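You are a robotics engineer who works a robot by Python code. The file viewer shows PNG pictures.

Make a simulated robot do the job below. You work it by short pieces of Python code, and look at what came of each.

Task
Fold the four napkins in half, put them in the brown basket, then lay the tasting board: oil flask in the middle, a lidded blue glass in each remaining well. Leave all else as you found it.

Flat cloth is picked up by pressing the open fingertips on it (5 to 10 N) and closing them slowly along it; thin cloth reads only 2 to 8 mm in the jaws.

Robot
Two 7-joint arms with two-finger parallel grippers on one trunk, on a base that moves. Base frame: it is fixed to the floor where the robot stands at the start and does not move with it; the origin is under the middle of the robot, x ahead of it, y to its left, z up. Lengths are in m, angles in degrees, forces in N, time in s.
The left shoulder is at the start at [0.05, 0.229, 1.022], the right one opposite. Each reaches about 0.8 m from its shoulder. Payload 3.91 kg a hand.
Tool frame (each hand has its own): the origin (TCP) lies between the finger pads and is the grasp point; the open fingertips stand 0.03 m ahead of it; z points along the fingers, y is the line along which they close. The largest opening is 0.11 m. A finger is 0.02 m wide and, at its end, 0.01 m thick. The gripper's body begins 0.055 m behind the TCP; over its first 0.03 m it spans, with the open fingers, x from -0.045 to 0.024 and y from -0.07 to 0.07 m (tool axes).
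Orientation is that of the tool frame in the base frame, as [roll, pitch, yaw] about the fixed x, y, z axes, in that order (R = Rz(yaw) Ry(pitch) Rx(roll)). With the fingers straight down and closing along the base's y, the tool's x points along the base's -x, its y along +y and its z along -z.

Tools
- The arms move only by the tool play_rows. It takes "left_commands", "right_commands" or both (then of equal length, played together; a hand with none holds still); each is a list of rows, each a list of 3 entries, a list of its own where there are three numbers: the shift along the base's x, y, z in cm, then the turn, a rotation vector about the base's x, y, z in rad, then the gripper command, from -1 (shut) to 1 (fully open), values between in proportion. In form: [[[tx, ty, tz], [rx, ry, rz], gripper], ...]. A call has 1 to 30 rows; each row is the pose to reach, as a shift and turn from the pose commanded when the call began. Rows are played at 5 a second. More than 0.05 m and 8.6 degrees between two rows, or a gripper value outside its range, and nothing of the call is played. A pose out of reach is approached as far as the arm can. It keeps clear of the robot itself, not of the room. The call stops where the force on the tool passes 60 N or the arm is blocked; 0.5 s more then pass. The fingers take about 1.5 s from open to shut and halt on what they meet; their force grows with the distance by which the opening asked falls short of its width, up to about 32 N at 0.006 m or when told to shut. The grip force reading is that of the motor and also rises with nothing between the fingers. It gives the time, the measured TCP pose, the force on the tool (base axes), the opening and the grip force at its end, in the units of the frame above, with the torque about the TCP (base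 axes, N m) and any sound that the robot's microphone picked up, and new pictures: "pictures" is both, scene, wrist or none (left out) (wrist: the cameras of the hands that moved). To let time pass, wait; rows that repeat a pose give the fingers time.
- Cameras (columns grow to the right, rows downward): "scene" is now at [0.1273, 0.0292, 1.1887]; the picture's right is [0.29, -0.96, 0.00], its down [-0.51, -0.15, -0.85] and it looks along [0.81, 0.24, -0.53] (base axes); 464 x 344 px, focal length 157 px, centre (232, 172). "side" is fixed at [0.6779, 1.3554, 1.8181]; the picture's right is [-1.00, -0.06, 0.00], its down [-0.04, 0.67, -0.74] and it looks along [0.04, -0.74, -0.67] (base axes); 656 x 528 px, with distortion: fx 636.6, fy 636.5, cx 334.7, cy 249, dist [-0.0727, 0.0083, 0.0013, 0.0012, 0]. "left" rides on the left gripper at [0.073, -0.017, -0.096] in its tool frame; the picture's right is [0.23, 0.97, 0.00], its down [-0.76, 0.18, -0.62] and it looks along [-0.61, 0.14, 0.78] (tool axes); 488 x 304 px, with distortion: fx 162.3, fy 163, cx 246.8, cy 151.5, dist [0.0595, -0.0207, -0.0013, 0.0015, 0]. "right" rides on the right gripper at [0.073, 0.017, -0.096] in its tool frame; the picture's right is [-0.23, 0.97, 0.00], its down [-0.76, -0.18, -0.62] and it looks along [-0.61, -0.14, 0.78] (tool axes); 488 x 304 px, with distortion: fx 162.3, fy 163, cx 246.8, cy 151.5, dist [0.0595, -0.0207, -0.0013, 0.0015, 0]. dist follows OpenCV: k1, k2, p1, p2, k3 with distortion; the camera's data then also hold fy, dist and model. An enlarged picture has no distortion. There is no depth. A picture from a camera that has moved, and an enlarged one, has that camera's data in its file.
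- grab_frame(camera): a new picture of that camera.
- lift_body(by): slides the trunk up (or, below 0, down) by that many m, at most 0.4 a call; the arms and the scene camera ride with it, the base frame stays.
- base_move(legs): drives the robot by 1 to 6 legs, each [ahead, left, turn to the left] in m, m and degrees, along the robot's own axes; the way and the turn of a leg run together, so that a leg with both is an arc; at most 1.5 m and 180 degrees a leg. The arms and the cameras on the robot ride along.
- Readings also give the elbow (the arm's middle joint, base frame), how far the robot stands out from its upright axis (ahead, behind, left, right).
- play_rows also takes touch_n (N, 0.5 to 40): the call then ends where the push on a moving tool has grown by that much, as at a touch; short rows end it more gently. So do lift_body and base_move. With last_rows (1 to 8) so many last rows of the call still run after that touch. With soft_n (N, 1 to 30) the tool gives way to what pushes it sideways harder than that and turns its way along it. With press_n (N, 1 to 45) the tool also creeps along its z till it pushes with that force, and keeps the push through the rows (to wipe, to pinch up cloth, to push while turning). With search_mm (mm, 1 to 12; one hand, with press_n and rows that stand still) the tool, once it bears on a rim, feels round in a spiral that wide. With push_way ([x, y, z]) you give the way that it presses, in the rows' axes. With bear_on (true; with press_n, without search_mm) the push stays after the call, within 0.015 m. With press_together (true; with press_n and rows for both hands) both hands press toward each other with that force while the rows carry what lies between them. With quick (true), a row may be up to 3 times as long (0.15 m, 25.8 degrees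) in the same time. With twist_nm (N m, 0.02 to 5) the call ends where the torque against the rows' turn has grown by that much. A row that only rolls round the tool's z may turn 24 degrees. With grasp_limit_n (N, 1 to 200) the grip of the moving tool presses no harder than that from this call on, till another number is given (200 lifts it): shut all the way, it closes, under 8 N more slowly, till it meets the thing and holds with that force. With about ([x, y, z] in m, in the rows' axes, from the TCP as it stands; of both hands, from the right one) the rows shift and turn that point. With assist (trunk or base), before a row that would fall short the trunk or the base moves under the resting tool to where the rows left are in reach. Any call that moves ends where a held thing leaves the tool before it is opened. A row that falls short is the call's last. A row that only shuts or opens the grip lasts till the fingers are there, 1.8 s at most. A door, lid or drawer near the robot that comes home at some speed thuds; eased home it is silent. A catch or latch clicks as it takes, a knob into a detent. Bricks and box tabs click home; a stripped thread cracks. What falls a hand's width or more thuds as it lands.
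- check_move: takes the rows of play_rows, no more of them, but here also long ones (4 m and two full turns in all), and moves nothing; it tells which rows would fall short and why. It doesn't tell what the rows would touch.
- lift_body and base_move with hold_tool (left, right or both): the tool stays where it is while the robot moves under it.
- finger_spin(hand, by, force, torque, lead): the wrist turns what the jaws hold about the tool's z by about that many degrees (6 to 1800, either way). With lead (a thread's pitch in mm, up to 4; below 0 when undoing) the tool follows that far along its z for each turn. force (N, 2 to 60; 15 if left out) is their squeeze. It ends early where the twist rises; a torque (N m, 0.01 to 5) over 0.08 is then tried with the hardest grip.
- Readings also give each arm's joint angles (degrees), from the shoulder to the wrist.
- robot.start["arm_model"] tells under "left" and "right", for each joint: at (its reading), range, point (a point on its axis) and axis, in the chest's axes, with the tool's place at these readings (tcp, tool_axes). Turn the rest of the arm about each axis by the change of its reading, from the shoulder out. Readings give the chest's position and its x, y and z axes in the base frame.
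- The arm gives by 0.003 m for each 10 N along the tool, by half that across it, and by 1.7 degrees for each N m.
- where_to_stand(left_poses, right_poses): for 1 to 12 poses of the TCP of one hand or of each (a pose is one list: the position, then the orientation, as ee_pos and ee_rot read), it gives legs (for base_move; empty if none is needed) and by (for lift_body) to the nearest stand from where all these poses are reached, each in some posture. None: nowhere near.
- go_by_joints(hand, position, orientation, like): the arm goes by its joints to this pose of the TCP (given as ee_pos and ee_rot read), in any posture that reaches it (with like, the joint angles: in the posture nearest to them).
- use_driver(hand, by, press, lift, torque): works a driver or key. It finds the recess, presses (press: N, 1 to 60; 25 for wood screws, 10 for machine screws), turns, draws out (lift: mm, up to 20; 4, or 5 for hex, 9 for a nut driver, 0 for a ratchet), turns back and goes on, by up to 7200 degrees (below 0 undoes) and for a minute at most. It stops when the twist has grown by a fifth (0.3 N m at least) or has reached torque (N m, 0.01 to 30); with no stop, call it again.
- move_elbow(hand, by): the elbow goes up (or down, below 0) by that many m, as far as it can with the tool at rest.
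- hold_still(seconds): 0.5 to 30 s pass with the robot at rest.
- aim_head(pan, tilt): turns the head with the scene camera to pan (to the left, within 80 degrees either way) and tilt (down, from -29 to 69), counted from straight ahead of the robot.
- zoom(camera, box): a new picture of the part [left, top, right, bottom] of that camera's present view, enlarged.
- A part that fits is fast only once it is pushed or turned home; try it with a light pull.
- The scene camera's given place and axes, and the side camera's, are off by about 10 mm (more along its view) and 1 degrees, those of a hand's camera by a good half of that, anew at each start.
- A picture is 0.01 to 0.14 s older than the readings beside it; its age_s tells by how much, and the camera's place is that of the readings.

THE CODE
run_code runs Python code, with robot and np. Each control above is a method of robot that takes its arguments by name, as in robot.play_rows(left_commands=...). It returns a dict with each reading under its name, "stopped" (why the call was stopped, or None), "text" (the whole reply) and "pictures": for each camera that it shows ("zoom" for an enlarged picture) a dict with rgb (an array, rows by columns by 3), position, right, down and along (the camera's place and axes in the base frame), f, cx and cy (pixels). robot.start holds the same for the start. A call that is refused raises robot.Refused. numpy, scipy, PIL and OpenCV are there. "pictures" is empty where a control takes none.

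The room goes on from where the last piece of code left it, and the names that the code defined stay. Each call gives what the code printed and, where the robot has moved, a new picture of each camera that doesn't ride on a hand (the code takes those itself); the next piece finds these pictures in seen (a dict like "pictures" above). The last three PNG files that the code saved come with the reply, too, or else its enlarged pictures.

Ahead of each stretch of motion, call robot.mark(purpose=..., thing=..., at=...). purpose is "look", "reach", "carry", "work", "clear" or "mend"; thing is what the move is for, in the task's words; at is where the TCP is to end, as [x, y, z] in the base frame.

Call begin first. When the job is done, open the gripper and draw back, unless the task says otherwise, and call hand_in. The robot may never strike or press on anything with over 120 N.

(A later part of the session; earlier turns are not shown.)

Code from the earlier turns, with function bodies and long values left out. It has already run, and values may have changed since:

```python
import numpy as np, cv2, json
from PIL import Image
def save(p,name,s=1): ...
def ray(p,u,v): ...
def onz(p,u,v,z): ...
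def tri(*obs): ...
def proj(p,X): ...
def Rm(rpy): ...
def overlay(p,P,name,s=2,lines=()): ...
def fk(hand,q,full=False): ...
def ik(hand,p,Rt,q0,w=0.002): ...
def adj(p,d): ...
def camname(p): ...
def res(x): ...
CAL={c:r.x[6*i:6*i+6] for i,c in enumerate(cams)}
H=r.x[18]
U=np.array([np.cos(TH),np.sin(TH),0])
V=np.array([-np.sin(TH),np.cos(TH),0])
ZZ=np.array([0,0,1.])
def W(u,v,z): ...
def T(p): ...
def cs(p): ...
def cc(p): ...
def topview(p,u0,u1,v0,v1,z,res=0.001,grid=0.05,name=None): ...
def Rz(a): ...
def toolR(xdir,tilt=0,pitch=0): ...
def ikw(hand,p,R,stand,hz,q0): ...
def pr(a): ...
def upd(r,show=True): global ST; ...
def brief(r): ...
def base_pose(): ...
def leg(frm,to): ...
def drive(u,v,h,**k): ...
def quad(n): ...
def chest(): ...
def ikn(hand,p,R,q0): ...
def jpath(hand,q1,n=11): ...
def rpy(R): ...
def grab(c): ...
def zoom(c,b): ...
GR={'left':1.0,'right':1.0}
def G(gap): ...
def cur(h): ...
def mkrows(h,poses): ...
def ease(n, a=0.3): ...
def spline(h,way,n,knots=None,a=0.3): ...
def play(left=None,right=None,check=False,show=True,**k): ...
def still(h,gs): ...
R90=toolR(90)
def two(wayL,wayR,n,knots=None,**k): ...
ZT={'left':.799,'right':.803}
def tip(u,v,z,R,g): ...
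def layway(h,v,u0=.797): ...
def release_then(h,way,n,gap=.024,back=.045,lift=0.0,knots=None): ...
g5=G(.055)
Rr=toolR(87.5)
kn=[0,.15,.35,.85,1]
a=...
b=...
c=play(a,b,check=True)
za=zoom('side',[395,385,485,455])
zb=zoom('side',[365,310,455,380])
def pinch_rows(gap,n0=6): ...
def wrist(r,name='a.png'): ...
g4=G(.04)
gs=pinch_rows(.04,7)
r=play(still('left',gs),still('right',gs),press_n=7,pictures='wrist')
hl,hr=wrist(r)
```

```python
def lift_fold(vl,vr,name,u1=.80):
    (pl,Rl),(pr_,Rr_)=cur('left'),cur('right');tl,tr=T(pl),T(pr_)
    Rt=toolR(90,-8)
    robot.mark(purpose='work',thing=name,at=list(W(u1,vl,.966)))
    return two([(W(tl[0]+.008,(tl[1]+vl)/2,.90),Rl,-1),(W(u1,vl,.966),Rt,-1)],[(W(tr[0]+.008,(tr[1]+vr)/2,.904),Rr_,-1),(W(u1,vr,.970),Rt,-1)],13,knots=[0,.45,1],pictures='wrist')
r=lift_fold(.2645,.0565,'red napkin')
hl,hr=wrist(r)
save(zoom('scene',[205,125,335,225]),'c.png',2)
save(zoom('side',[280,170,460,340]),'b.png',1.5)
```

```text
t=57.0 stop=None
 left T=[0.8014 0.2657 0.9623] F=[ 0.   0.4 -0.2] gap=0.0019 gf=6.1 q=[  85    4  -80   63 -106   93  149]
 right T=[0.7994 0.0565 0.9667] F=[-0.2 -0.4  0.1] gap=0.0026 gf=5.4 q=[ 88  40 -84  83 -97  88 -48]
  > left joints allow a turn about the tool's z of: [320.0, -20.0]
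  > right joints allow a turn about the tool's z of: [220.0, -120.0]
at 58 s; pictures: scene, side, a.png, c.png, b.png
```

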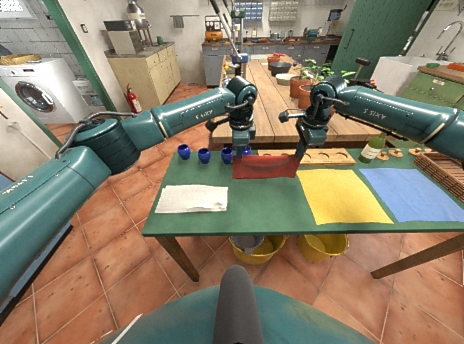

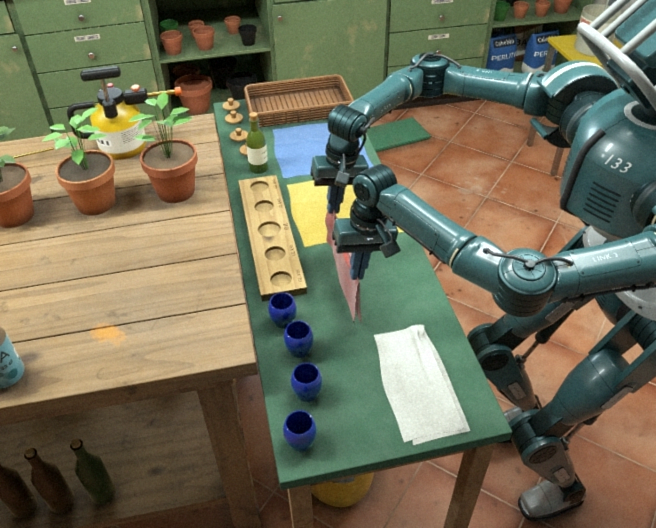

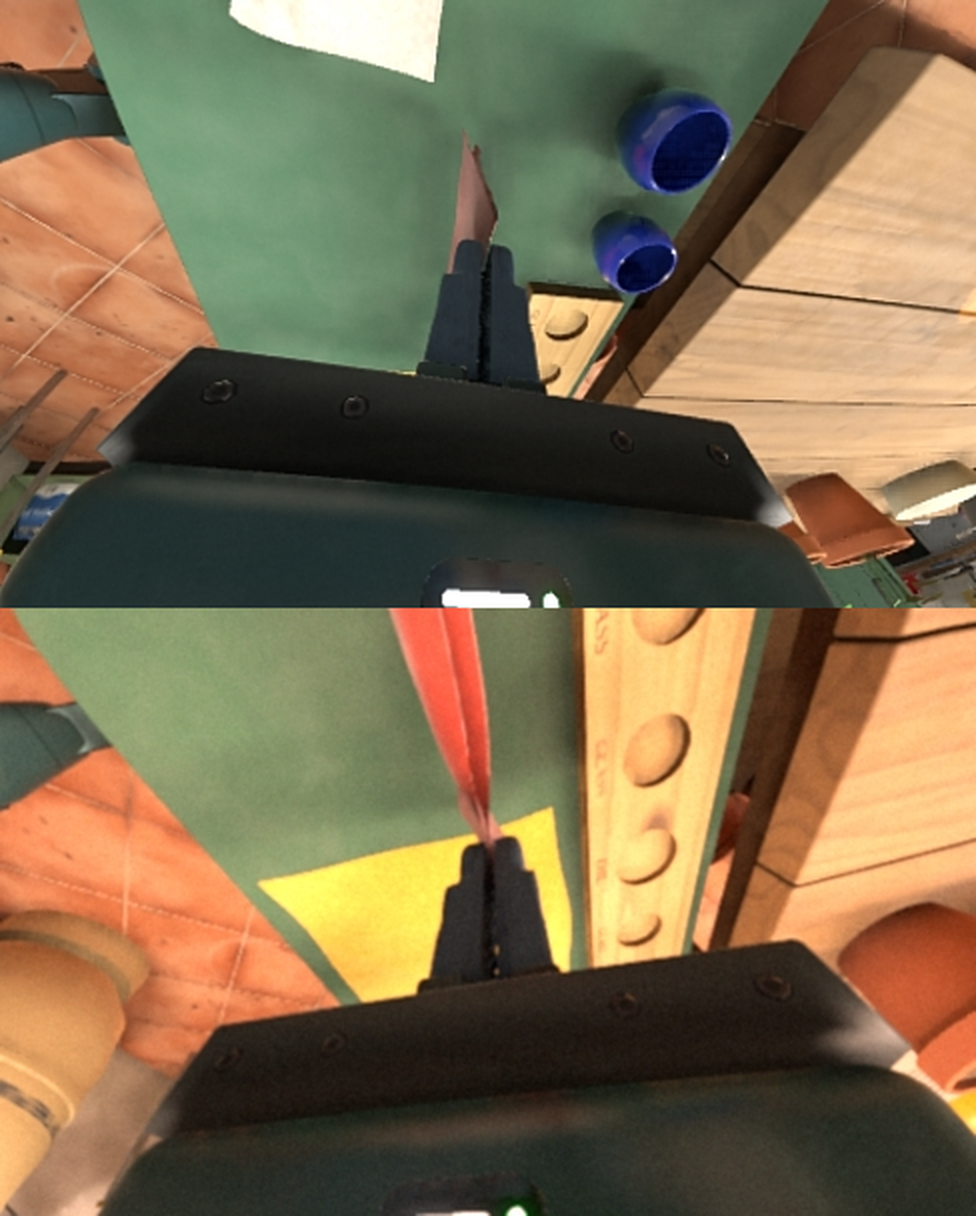

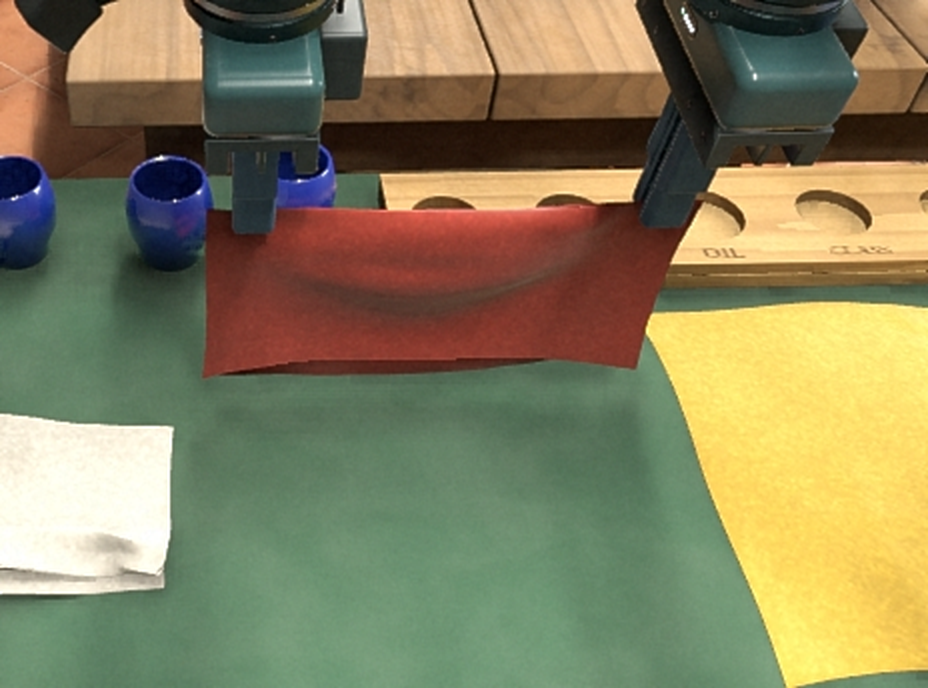

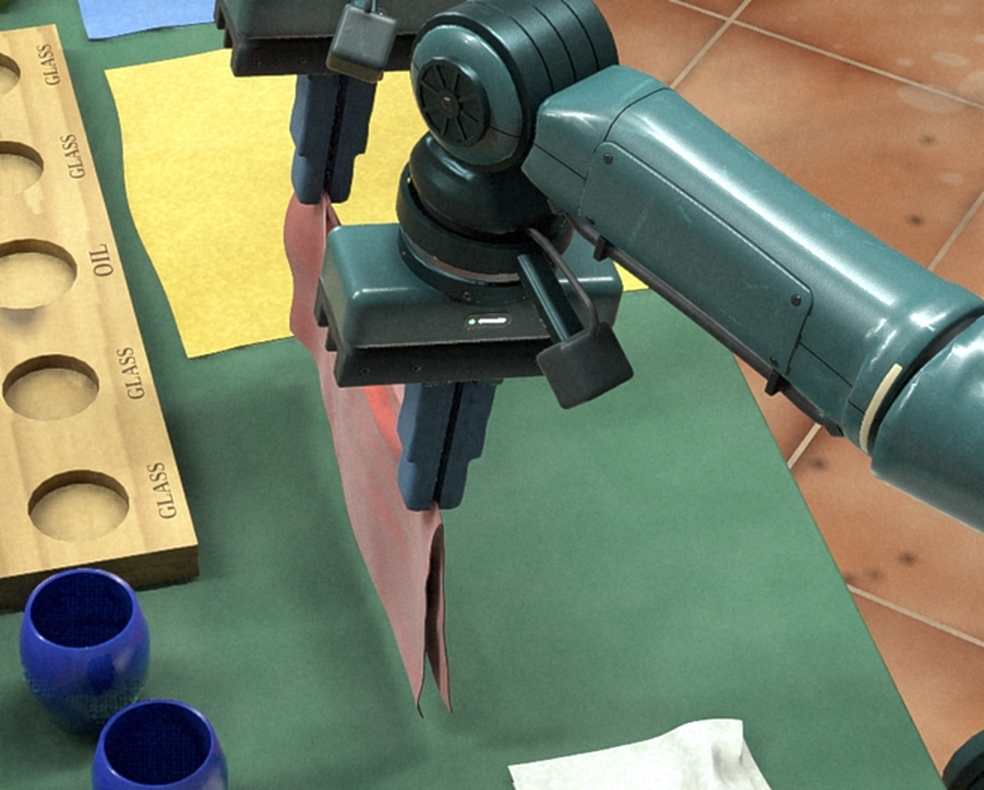

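```python
def layway(h,v,u0=.80):
    zt=ZT[h]
    return [tip(u0-.005,v,zt+.113,toolR(90,-13),-1),tip(u0-.06,v,zt+.062,toolR(90,-22),-1),tip(u0-.114,v,zt+.013,toolR(90,-30),-1)]
def lay(vl,vr,name,u0=.80):
    kn=[0,.16,.58,1]
    a=spline('left',layway('left',vl,u0),15,kn);b=spline('right',layway('right',vr,u0),15,kn)
    c=play(a,b,check=True)
    assert 'every row' in c['text']
    robot.mark(purpose='work',thing=name,at=list(a[-1][0]))
    return play(a,b)
r=lay(.2645,.0565,'red napkin')
assert r['stopped'] is None
kn=[0,.27,.6,1]
a=release_then('left',[(W(.675,.265,.915),toolR(90,-17),g4),(W(.742,.265,.915),Rr,g4)],11,knots=kn)
b=release_then('right',[(W(.675,.056,.919),toolR(90,-17),g4),(W(.733,.055,.919),Rr,g4)],11,knots=kn)
robot.mark(purpose='clear',thing='red napkin',at=list(a[-1][0]))
r=play(a,b)
save(zoom('scene',[205,150,335,240]),'c.png',2)
save(zoom('side',[300,220,460,350]),'b.png',1.5)
```

```text
every row is in reach
t=61.5 stop=None
 left T=[0.6713 0.2641 0.8383] F=[ 0.1  0.4 -0.2] gap=0.0019 gf=5.7 q=[  52   12  -79  106 -156   98  172]
 right T=[0.6713 0.0561 0.8417] F=[-0.1 -0.1  0. ] gap=0.0026 gf=6.0 q=[  69   61  -95  125 -142   67  -14]
  > left joints allow a turn about the tool's z of: [360.0, -10.0]
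  > right joints allow a turn about the tool's z of: [230.0, -180.0]
t=64.8 stop=None
 left T=[0.7415 0.2646 0.9153] F=[-0.1 -0.1 -0.3] gap=0.0408 gf=0.1 q=[  66    2  -61   74 -122  108  148]
 right T=[0.7331 0.055  0.9191] F=[-0.2 -0.1  0.4] gap=0.0410 gf=0.0 q=[ 83  46 -86  95 -95  89 -40]
  > left joints allow a turn about the tool's z of: [320.0, -30.0]
  > right joints allow a turn about the tool's z of: [210.0, -130.0]
at 65 s; pictures: scene, side, c.png, b.png
```

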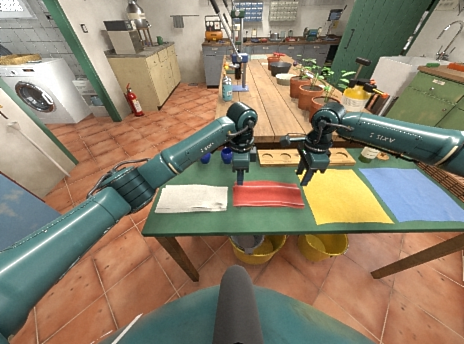

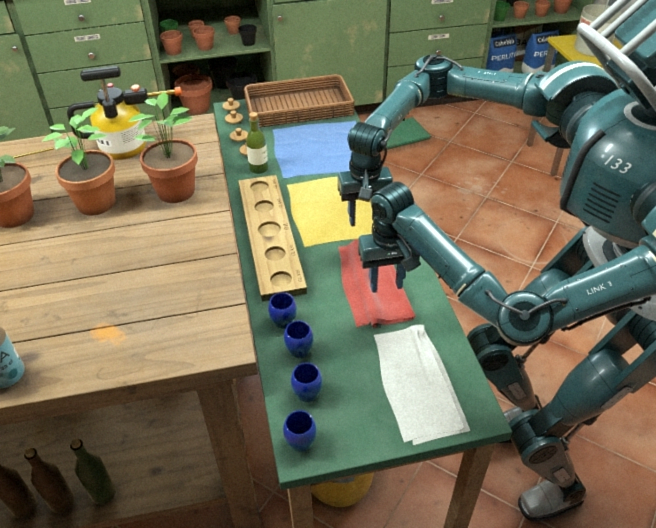

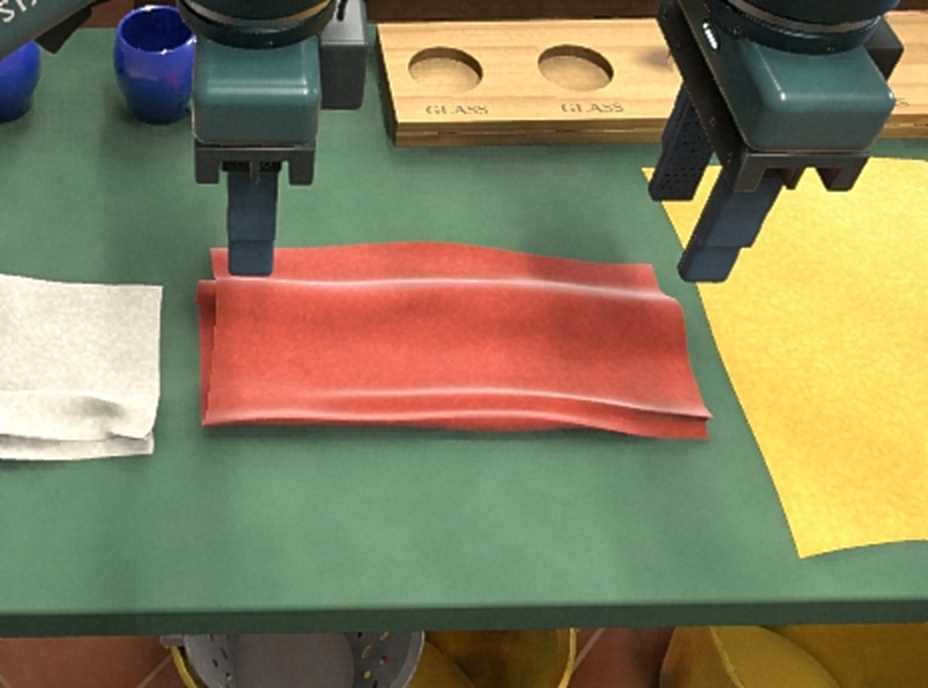

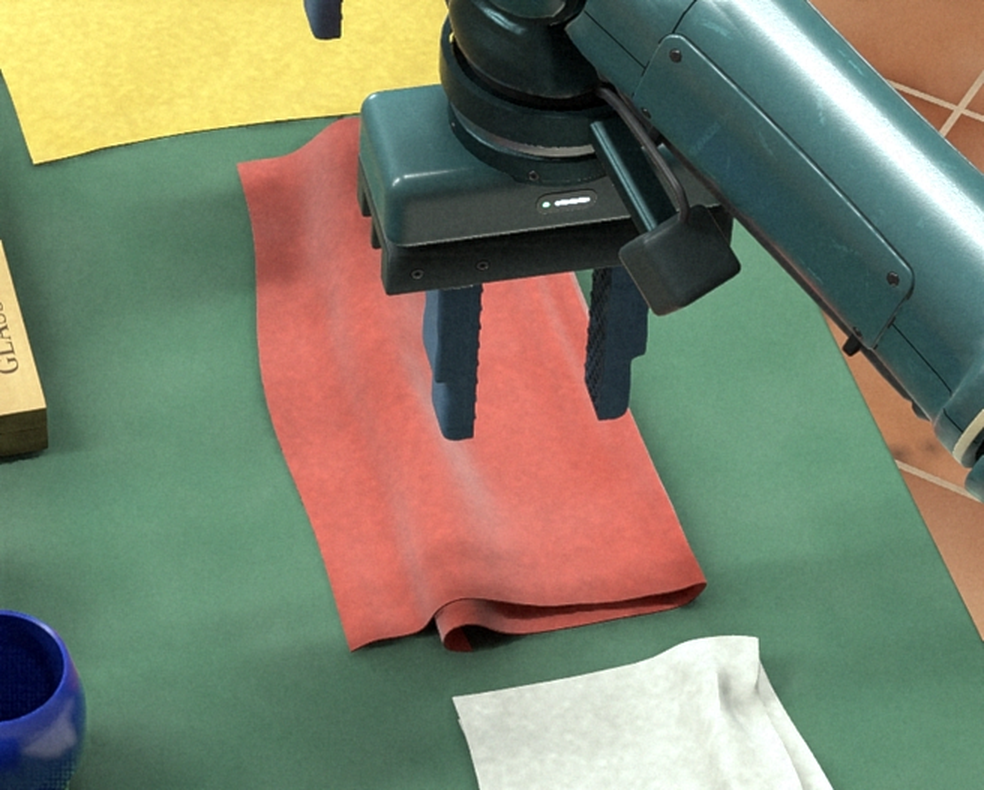

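```python
zs=zoom('scene',[222,165,316,222]);zd=zoom('side',[335,270,425,340])
save(zd,'b.png',1.5)
topview(cc(zs),.63,.84,.0,.32,H+.004,res=.00035,grid=.02,name='a.png')
hl=grab('left');hr=grab('right');wrist({'pictures':{'left':hl,'right':hr}},'c.png')
```

```text
at 65 s; pictures: b.png, a.png, c.png
```

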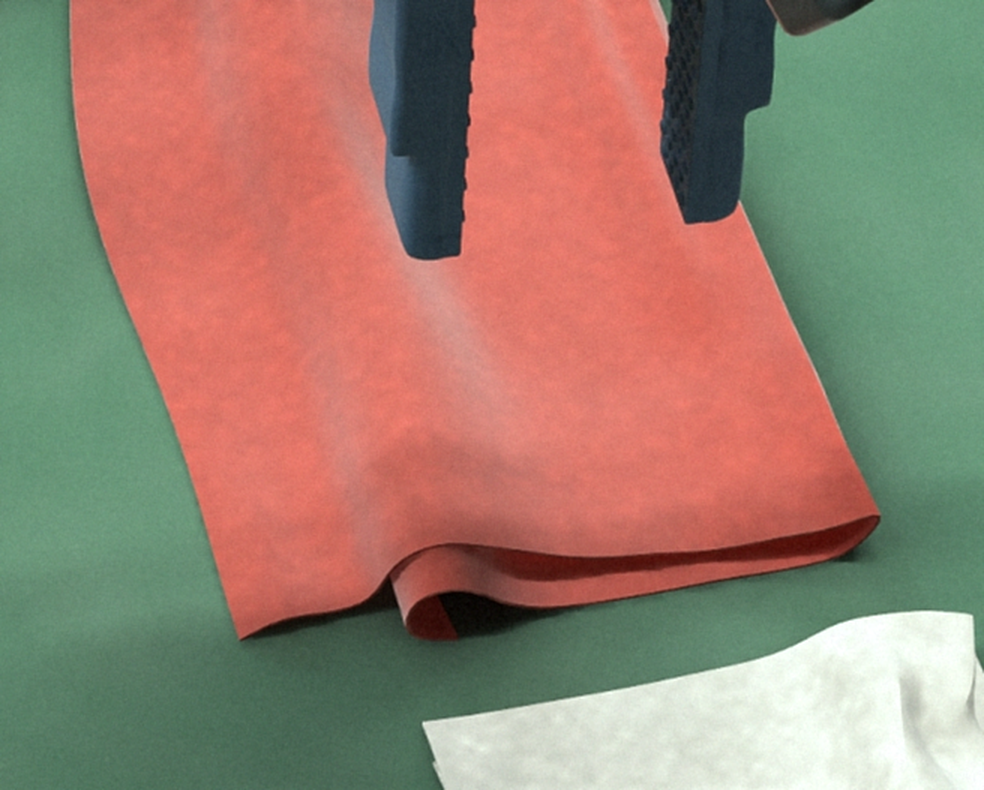

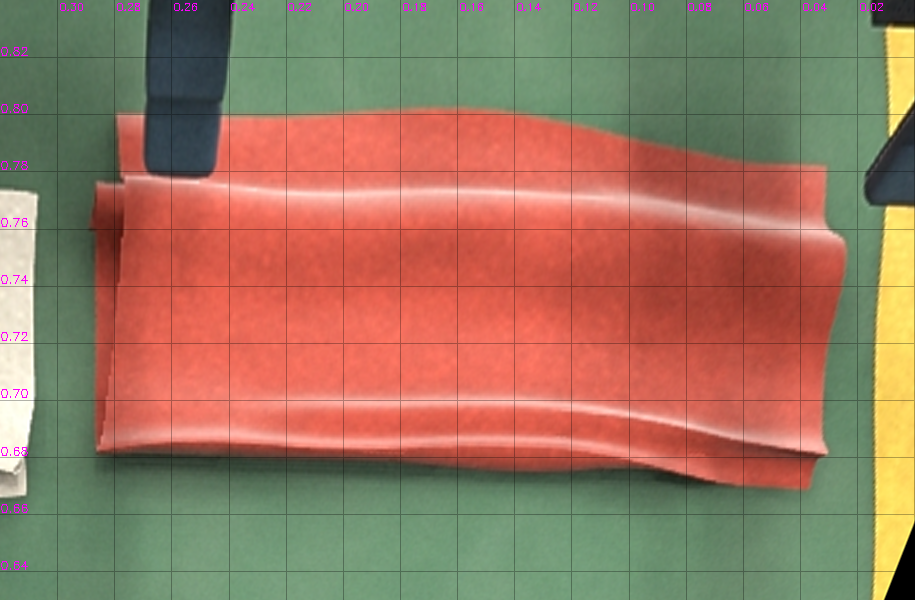

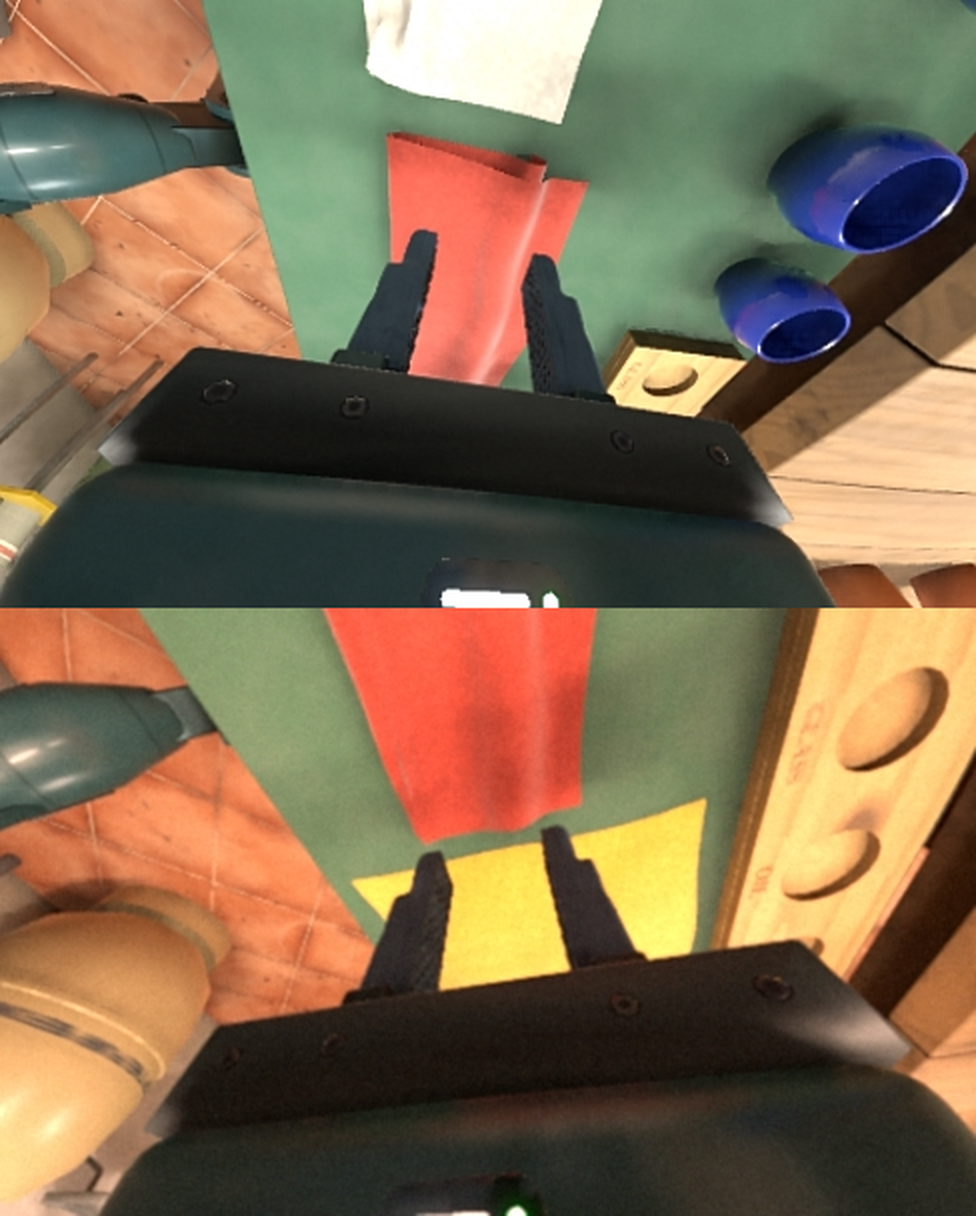

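```python
print(T(onz(adj(hl,CAL['left']),388/2,150/2,.805))+[.005,.003,0],T(onz(hr,416/2,(822-608)/2,.809))-[.001,.003,0])
def crease_rows(h,gap=.032,n0=7):
    p,R=cur(h);far=R[:,1]*np.sign(R[:,1]@U)
    rows=[(p,R,G(gap))]*n0
    for x in np.arange(gap-.004,.0115,-.004): rows.append((p+far*(gap-x)/2,R,G(x)))
    rows.append((p+far*(gap-.007)/2,R,-1))
    rows+= [(p+far*(gap-.003)/2,R,-1)]*4
    return rows
g32=G(.032);Rc=toolR(88)
robot.mark(purpose='mend',thing='red napkin',at=list(W(.68,.262,.83)))
r=two([(W(.688,.262,.885),Rc,g32),(W(.680,.262,.845),Rc,g32)],[(W(.680,.054,.889),Rc,g32),(W(.672,.054,.849),Rc,g32)],7,pictures='wrist')
hl,hr=wrist(r)
save(zoom('side',[335,260,435,340]),'b.png',1.5)
```

```text
[0.6809 0.2824 0.805 ] [0.6791 0.053  0.809 ]
t=66.6 stop=None
 left T=[0.681  0.2627 0.8445] F=[0.1 0.3 0.2] gap=0.0312 gf=0.0 q=[  58    7  -69   86 -124  102  158]
 right T=[0.6726 0.0542 0.8486] F=[ 0.2 -0.4  0.2] gap=0.0319 gf=0.1 q=[  76   52  -92  107 -102   81  -33]
  > left joints allow a turn about the tool's z of: [330.0, -20.0]
  > right joints allow a turn about the tool's z of: [210.0, -140.0]
at 67 s; pictures: scene, side, a.png, b.png
```

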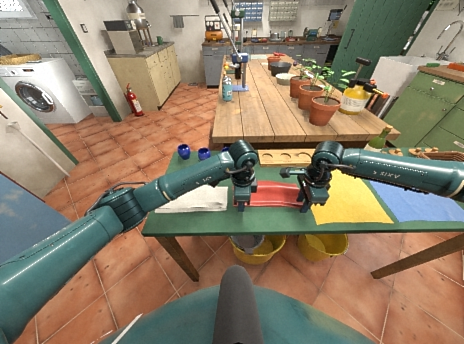

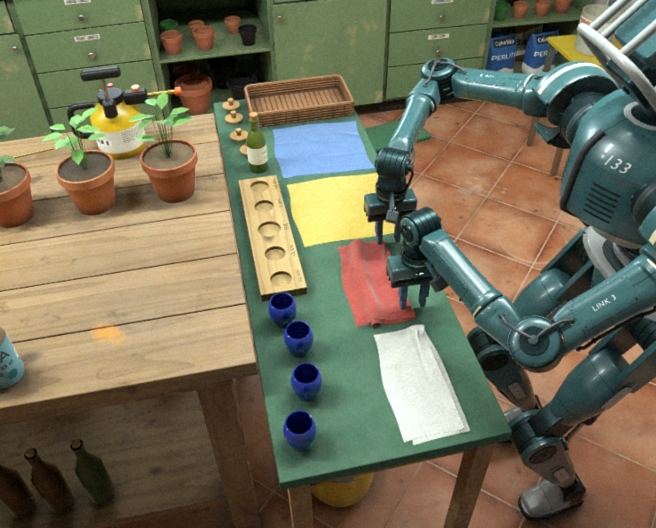

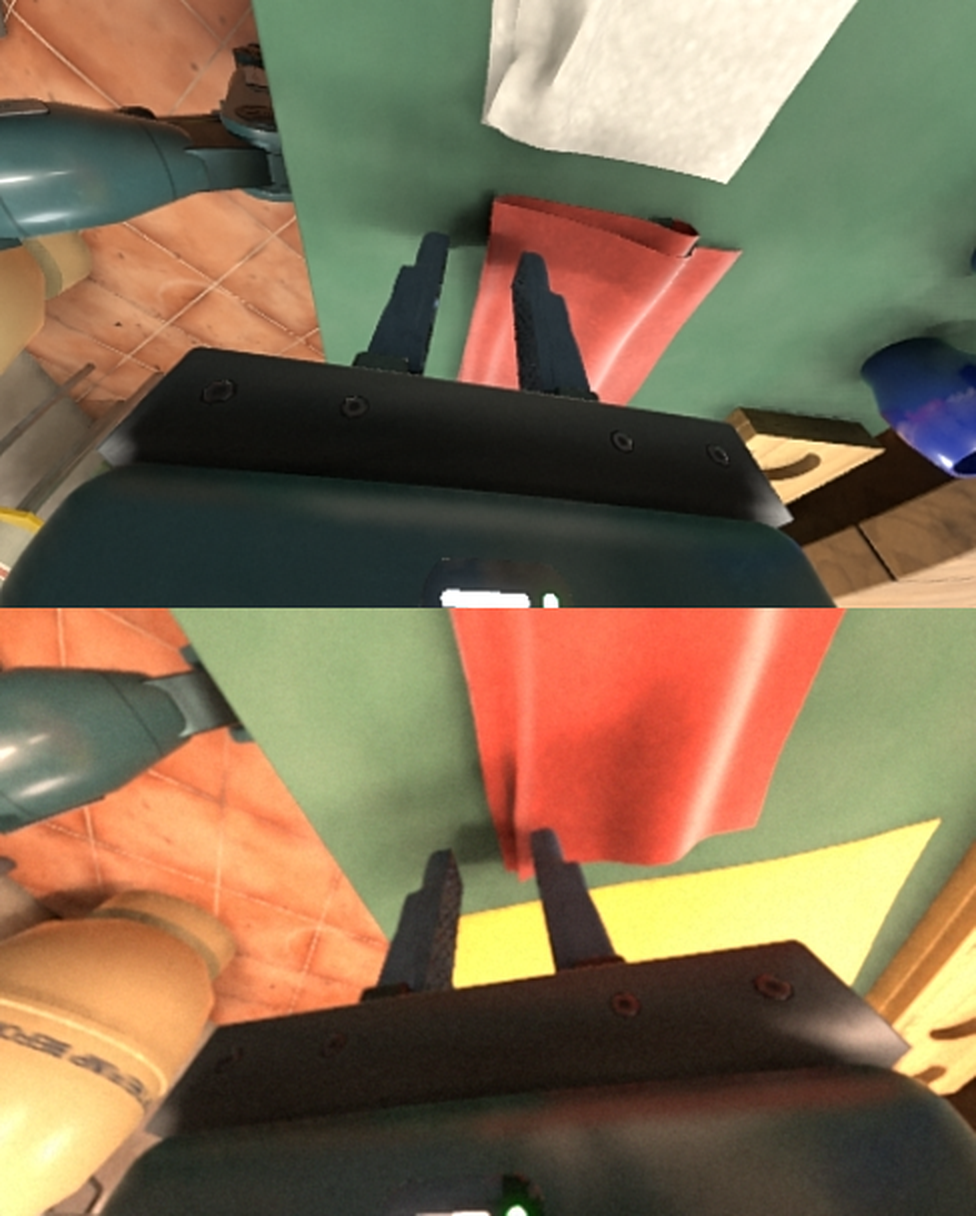

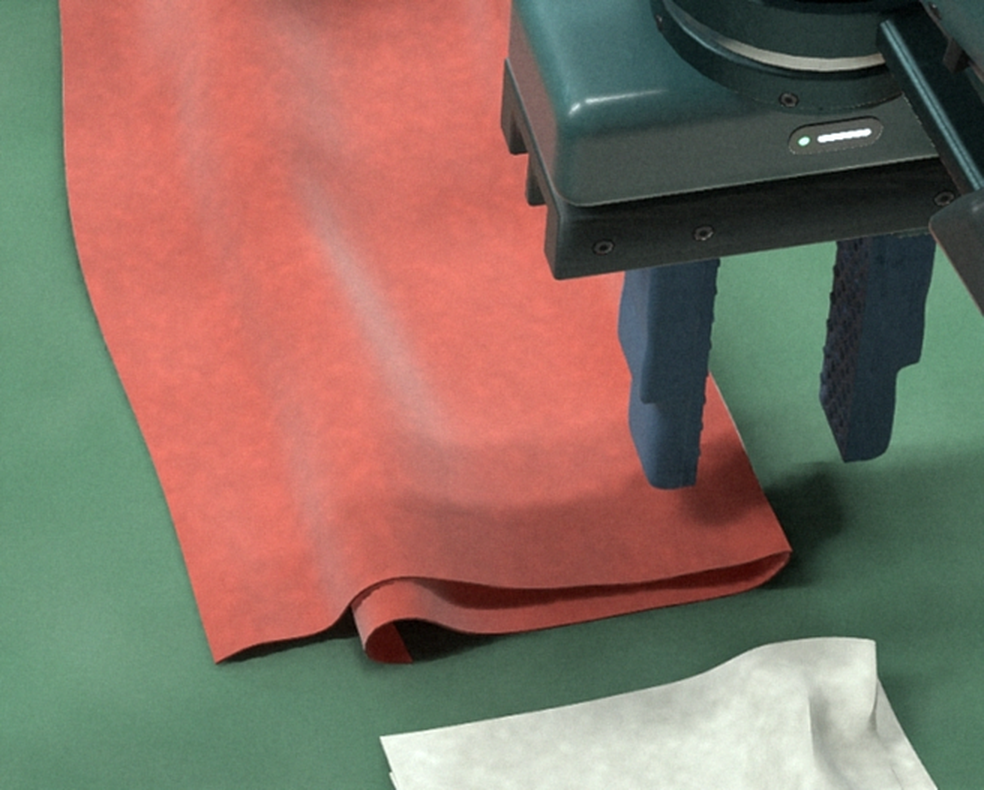

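```python
def crease_rows(h,du=0,dv=0,gap=.032,n0=7,dz=-.004):
    p,R=cur(h);far=R[:,1]*np.sign(R[:,1]@U);p=p+U*du+V*dv+ZZ*dz
    rows=[(p,R,G(gap))]*n0
    for x in np.arange(gap-.004,.0115,-.004): rows.append((p+far*(gap-x)/2,R,G(x)))
    rows.append((p+far*(gap-.007)/2,R,-1))
    rows+= [(p+far*(gap-.003)/2,R,-1)]*4
    return rows
r=play(crease_rows('left',.003),crease_rows('right',.005),press_n=6,pictures='wrist')
hl,hr=wrist(r)
save(zoom('side',[335,260,435,340]),'b.png',1.5)
save(zoom('scene',[222,165,316,222]),'c.png',2)
```

```text
t=70.2 stop=None
 left T=[0.6958 0.2616 0.83  ] F=[-3.9  0.   5.7] gap=0.0022 gf=4.9 q=[  58    6  -69   81 -124   99  155]
 right T=[0.6904 0.0539 0.8344] F=[-2.7 -0.6  6.1] gap=0.0024 gf=5.3 q=[  75   50  -92  101 -102   80  -36]
  > left joints allow a turn about the tool's z of: [330.0, -40.0]
  > right joints allow a turn about the tool's z of: [210.0, -130.0]
at 70 s; pictures: scene, side, a.png, b.png, c.png
```

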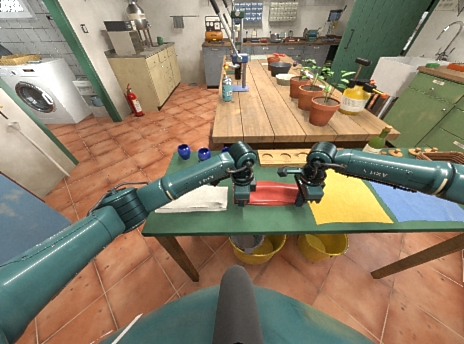

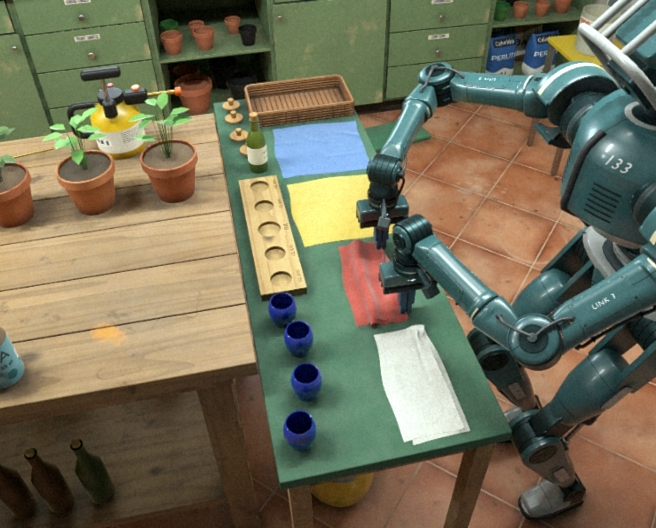

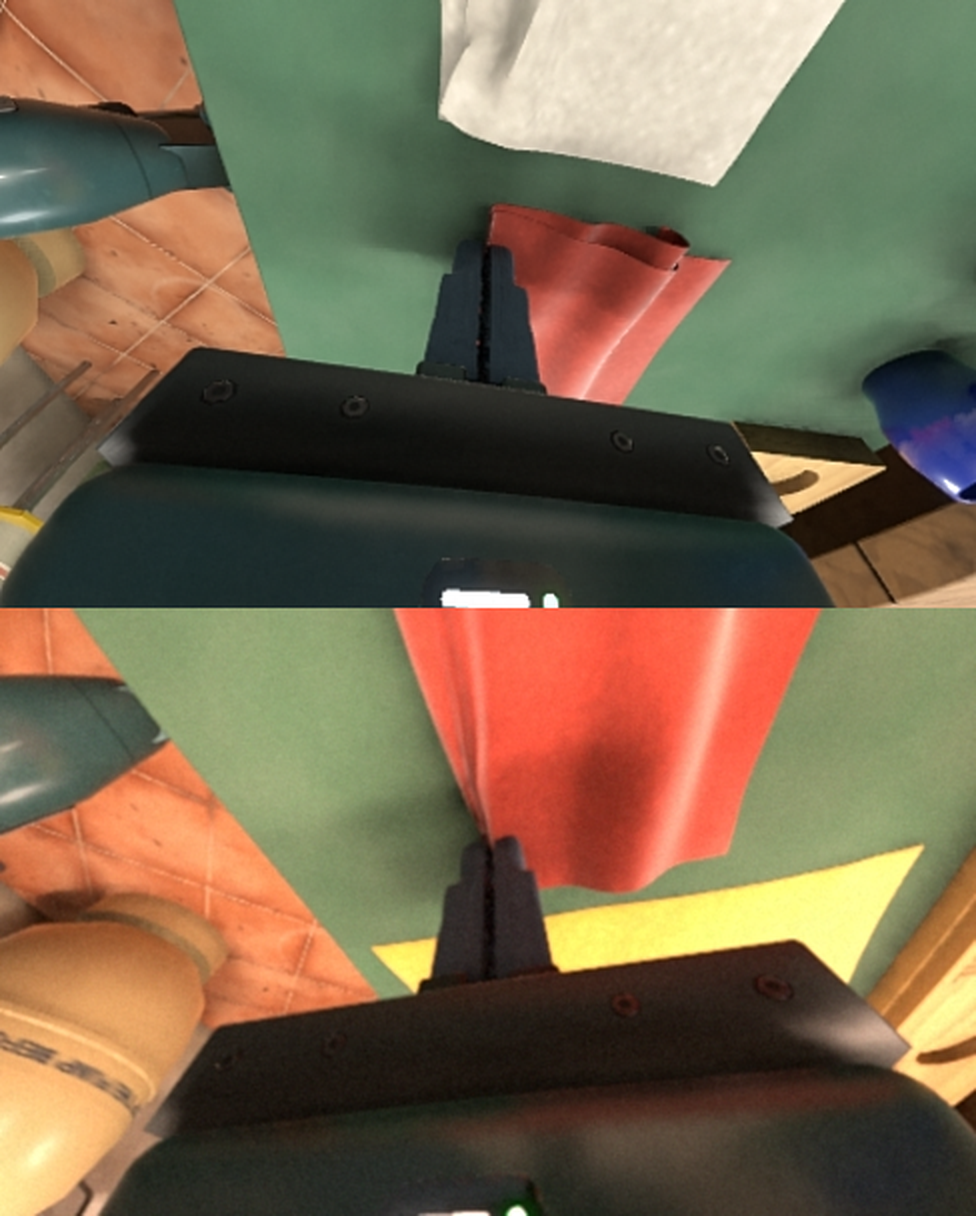

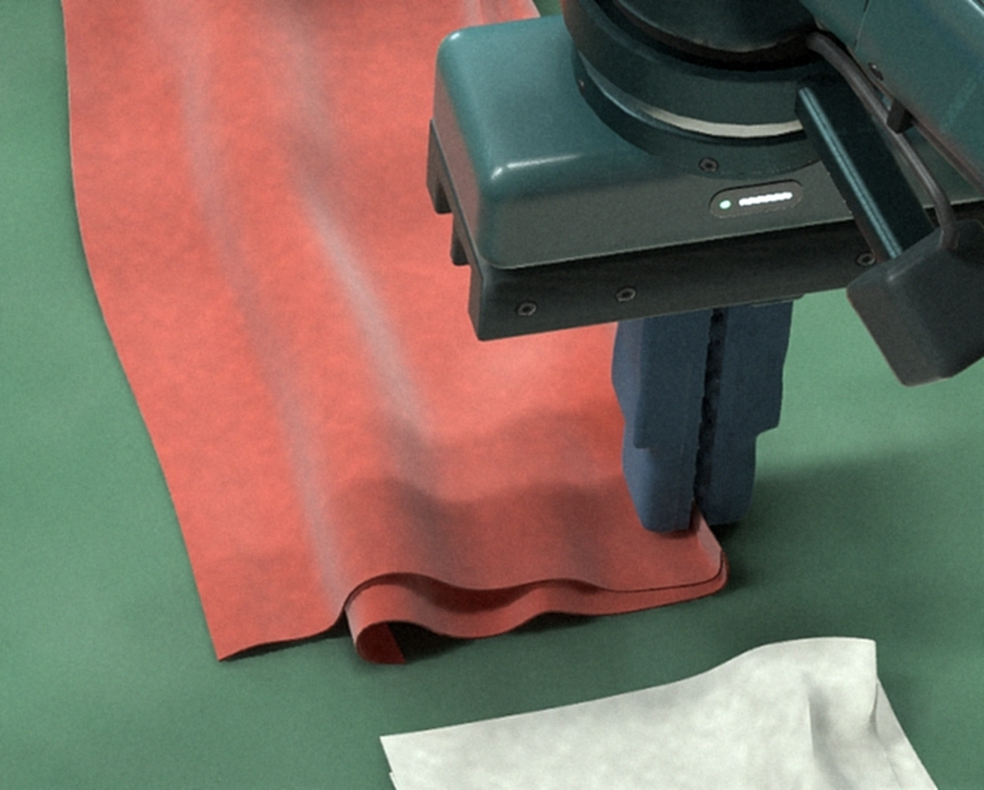

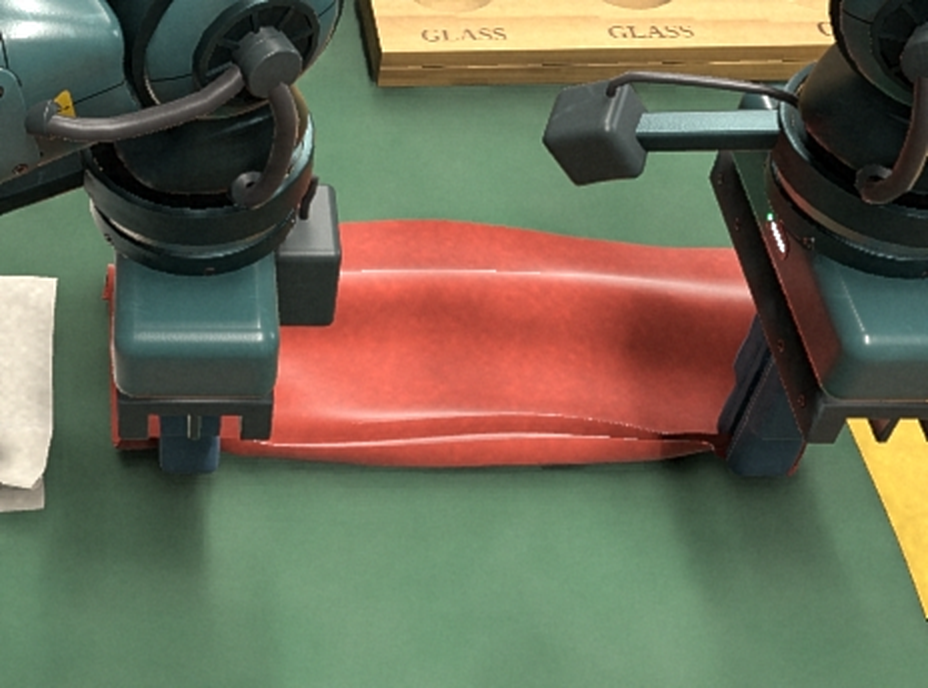

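```python
robot.mark(purpose='mend',thing='red napkin',at=list(W(.805,.262,.965)))
r=two([(W(.712,.2615,.885),Rc,-1),(W(.76,.2615,.95),R90,-1),(W(.805,.2615,.968),R90,-1)],[(W(.708,.055,.889),Rc,-1),(W(.76,.055,.954),R90,-1),(W(.805,.055,.972),R90,-1)],13,knots=[0,.3,.73,1],pictures='wrist')
hl,hr=wrist(r)
save(zoom('scene',[205,125,335,225]),'c.png',2)
save(zoom('side',[290,220,420,335]),'b.png',1.5)
```

```text
t=73.3 stop=None
 left T=[0.8068 0.2618 0.9652] F=[0.2 0.3 0. ] gap=0.0019 gf=4.1 q=[  79   -4  -62   50 -118  104  139]
 right T=[0.8058 0.0544 0.9697] F=[ 0.  -0.2  0. ] gap=0.0022 gf=5.0 q=[ 89  35 -84  73 -92  94 -54]
  > left joints allow a turn about the tool's z of: [310.0, -30.0]
  > right joints allow a turn about the tool's z of: [220.0, -110.0]
at 74 s; pictures: scene, side, a.png, c.png, b.png
```

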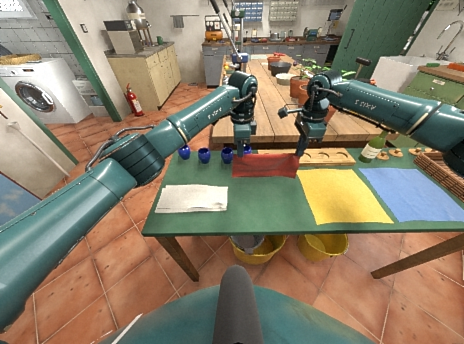

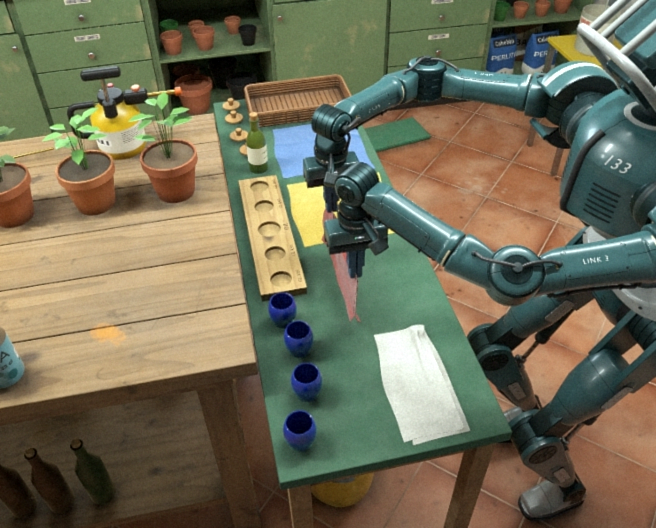

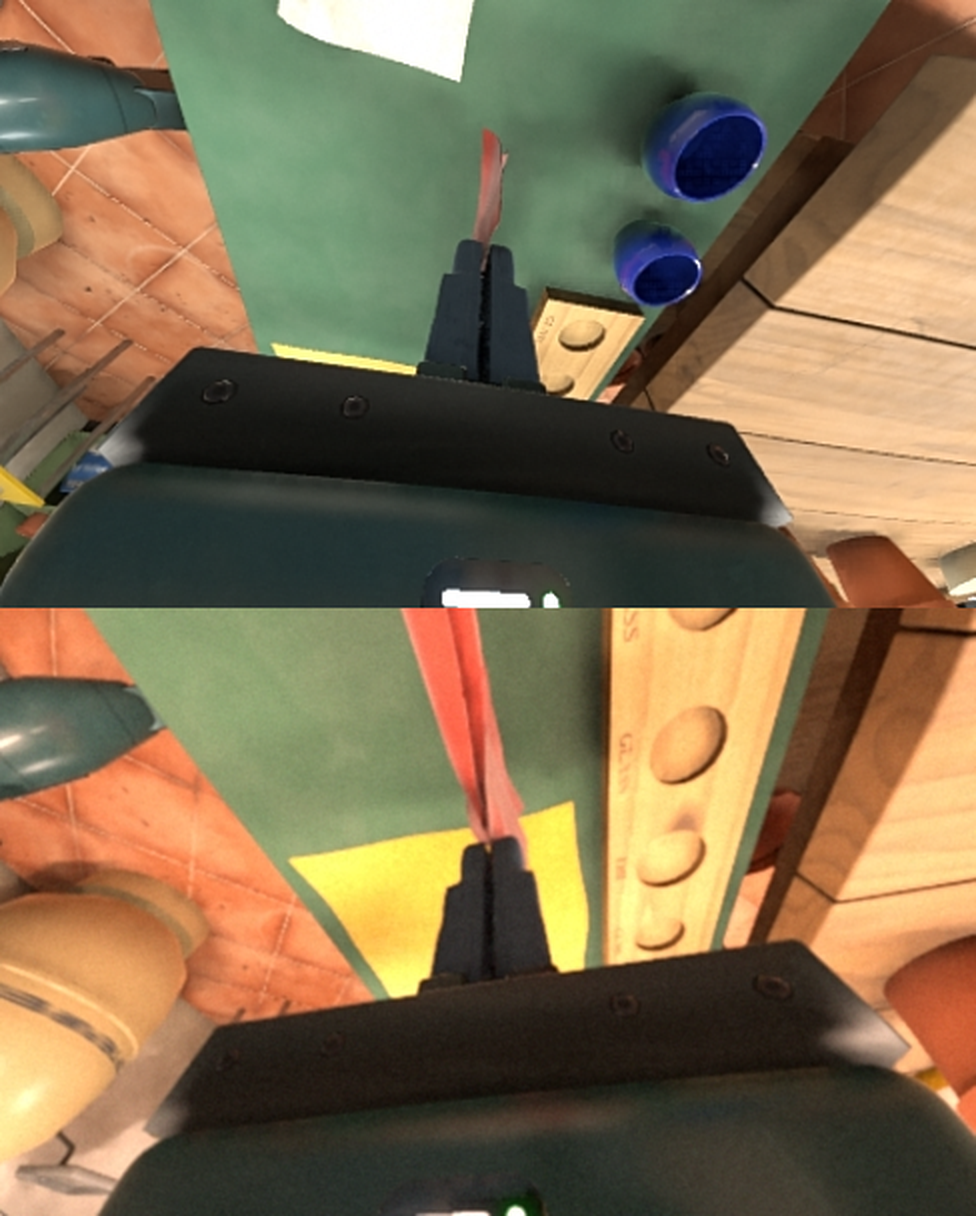

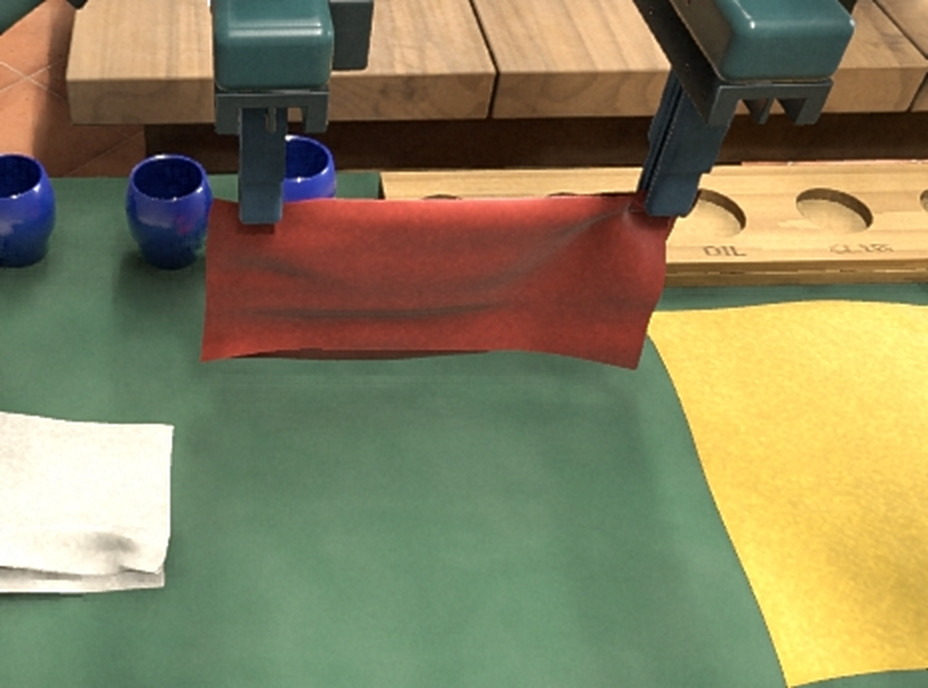

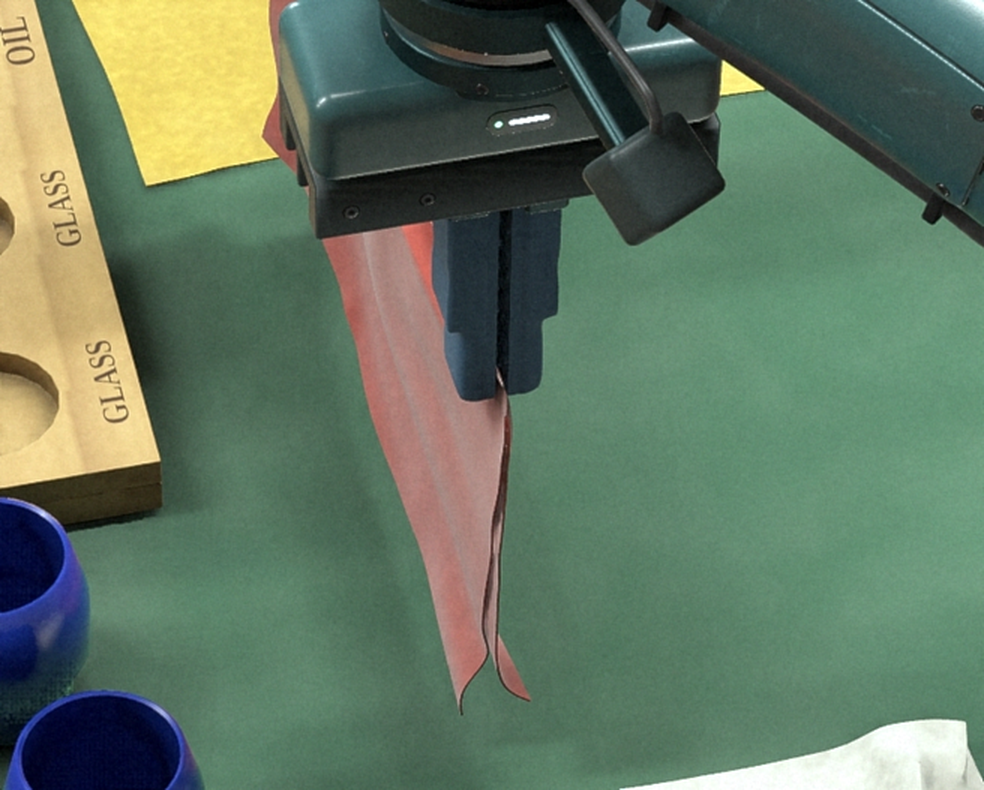

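```python
ARC=[(.008,.118,0),(.035,.106,-2),(.075,.097,-5),(.11,.080,-11),(.14,.050,-18),(.16,.018,-24)]
def layway2(h,v,u0,pre=True):
    zt=ZT[h];w=[tip(u0,v,zt+.135,R90,-1)] if pre else []
    return w+[tip(u0-d,v,zt+hh,toolR(90,tl),-1) for d,hh,tl in ARC]
def lay2(vl,vr,name,u0=.845,pre=True,n=22,purpose='work'):
    wl=layway2('left',vl,u0,pre);wr=layway2('right',vr,u0,pre)
    P=np.array([cur('left')[0]]+[w[0] for w in wl]);d=np.linalg.norm(np.diff(P,axis=0),axis=1);kn=np.r_[0,np.cumsum(d)]/d.sum()
    a=spline('left',wl,n,kn,a=.15);b=spline('right',wr,n,kn,a=.15)
    c=play(a,b,check=True)
    assert 'every row' in c['text']
    robot.mark(purpose=purpose,thing=name,at=list(a[-1][0]))
    return play(a,b)
r=lay2(.2615,.055,'red napkin',purpose='mend')
save(zoom('scene',[205,150,335,240]),'c.png',2)
save(zoom('side',[320,230,450,345]),'b.png',1.5)
```

```text
every row is in reach
t=78.8 stop=None
 left T=[0.6734 0.262  0.8437] F=[ 0.1  0.3 -0.1] gap=0.0019 gf=4.6 q=[  57   12  -79  103 -146   97  172]
 right T=[0.6728 0.0552 0.848 ] F=[ 0.1 -0.1  0. ] gap=0.0022 gf=4.9 q=[  71   60  -93  123 -131   70  -20]
  > left joints allow a turn about the tool's z of: [360.0, -10.0]
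  > right joints allow a turn about the tool's z of: [240.0, -170.0]
at 79 s; pictures: scene, side, c.png, b.png
```

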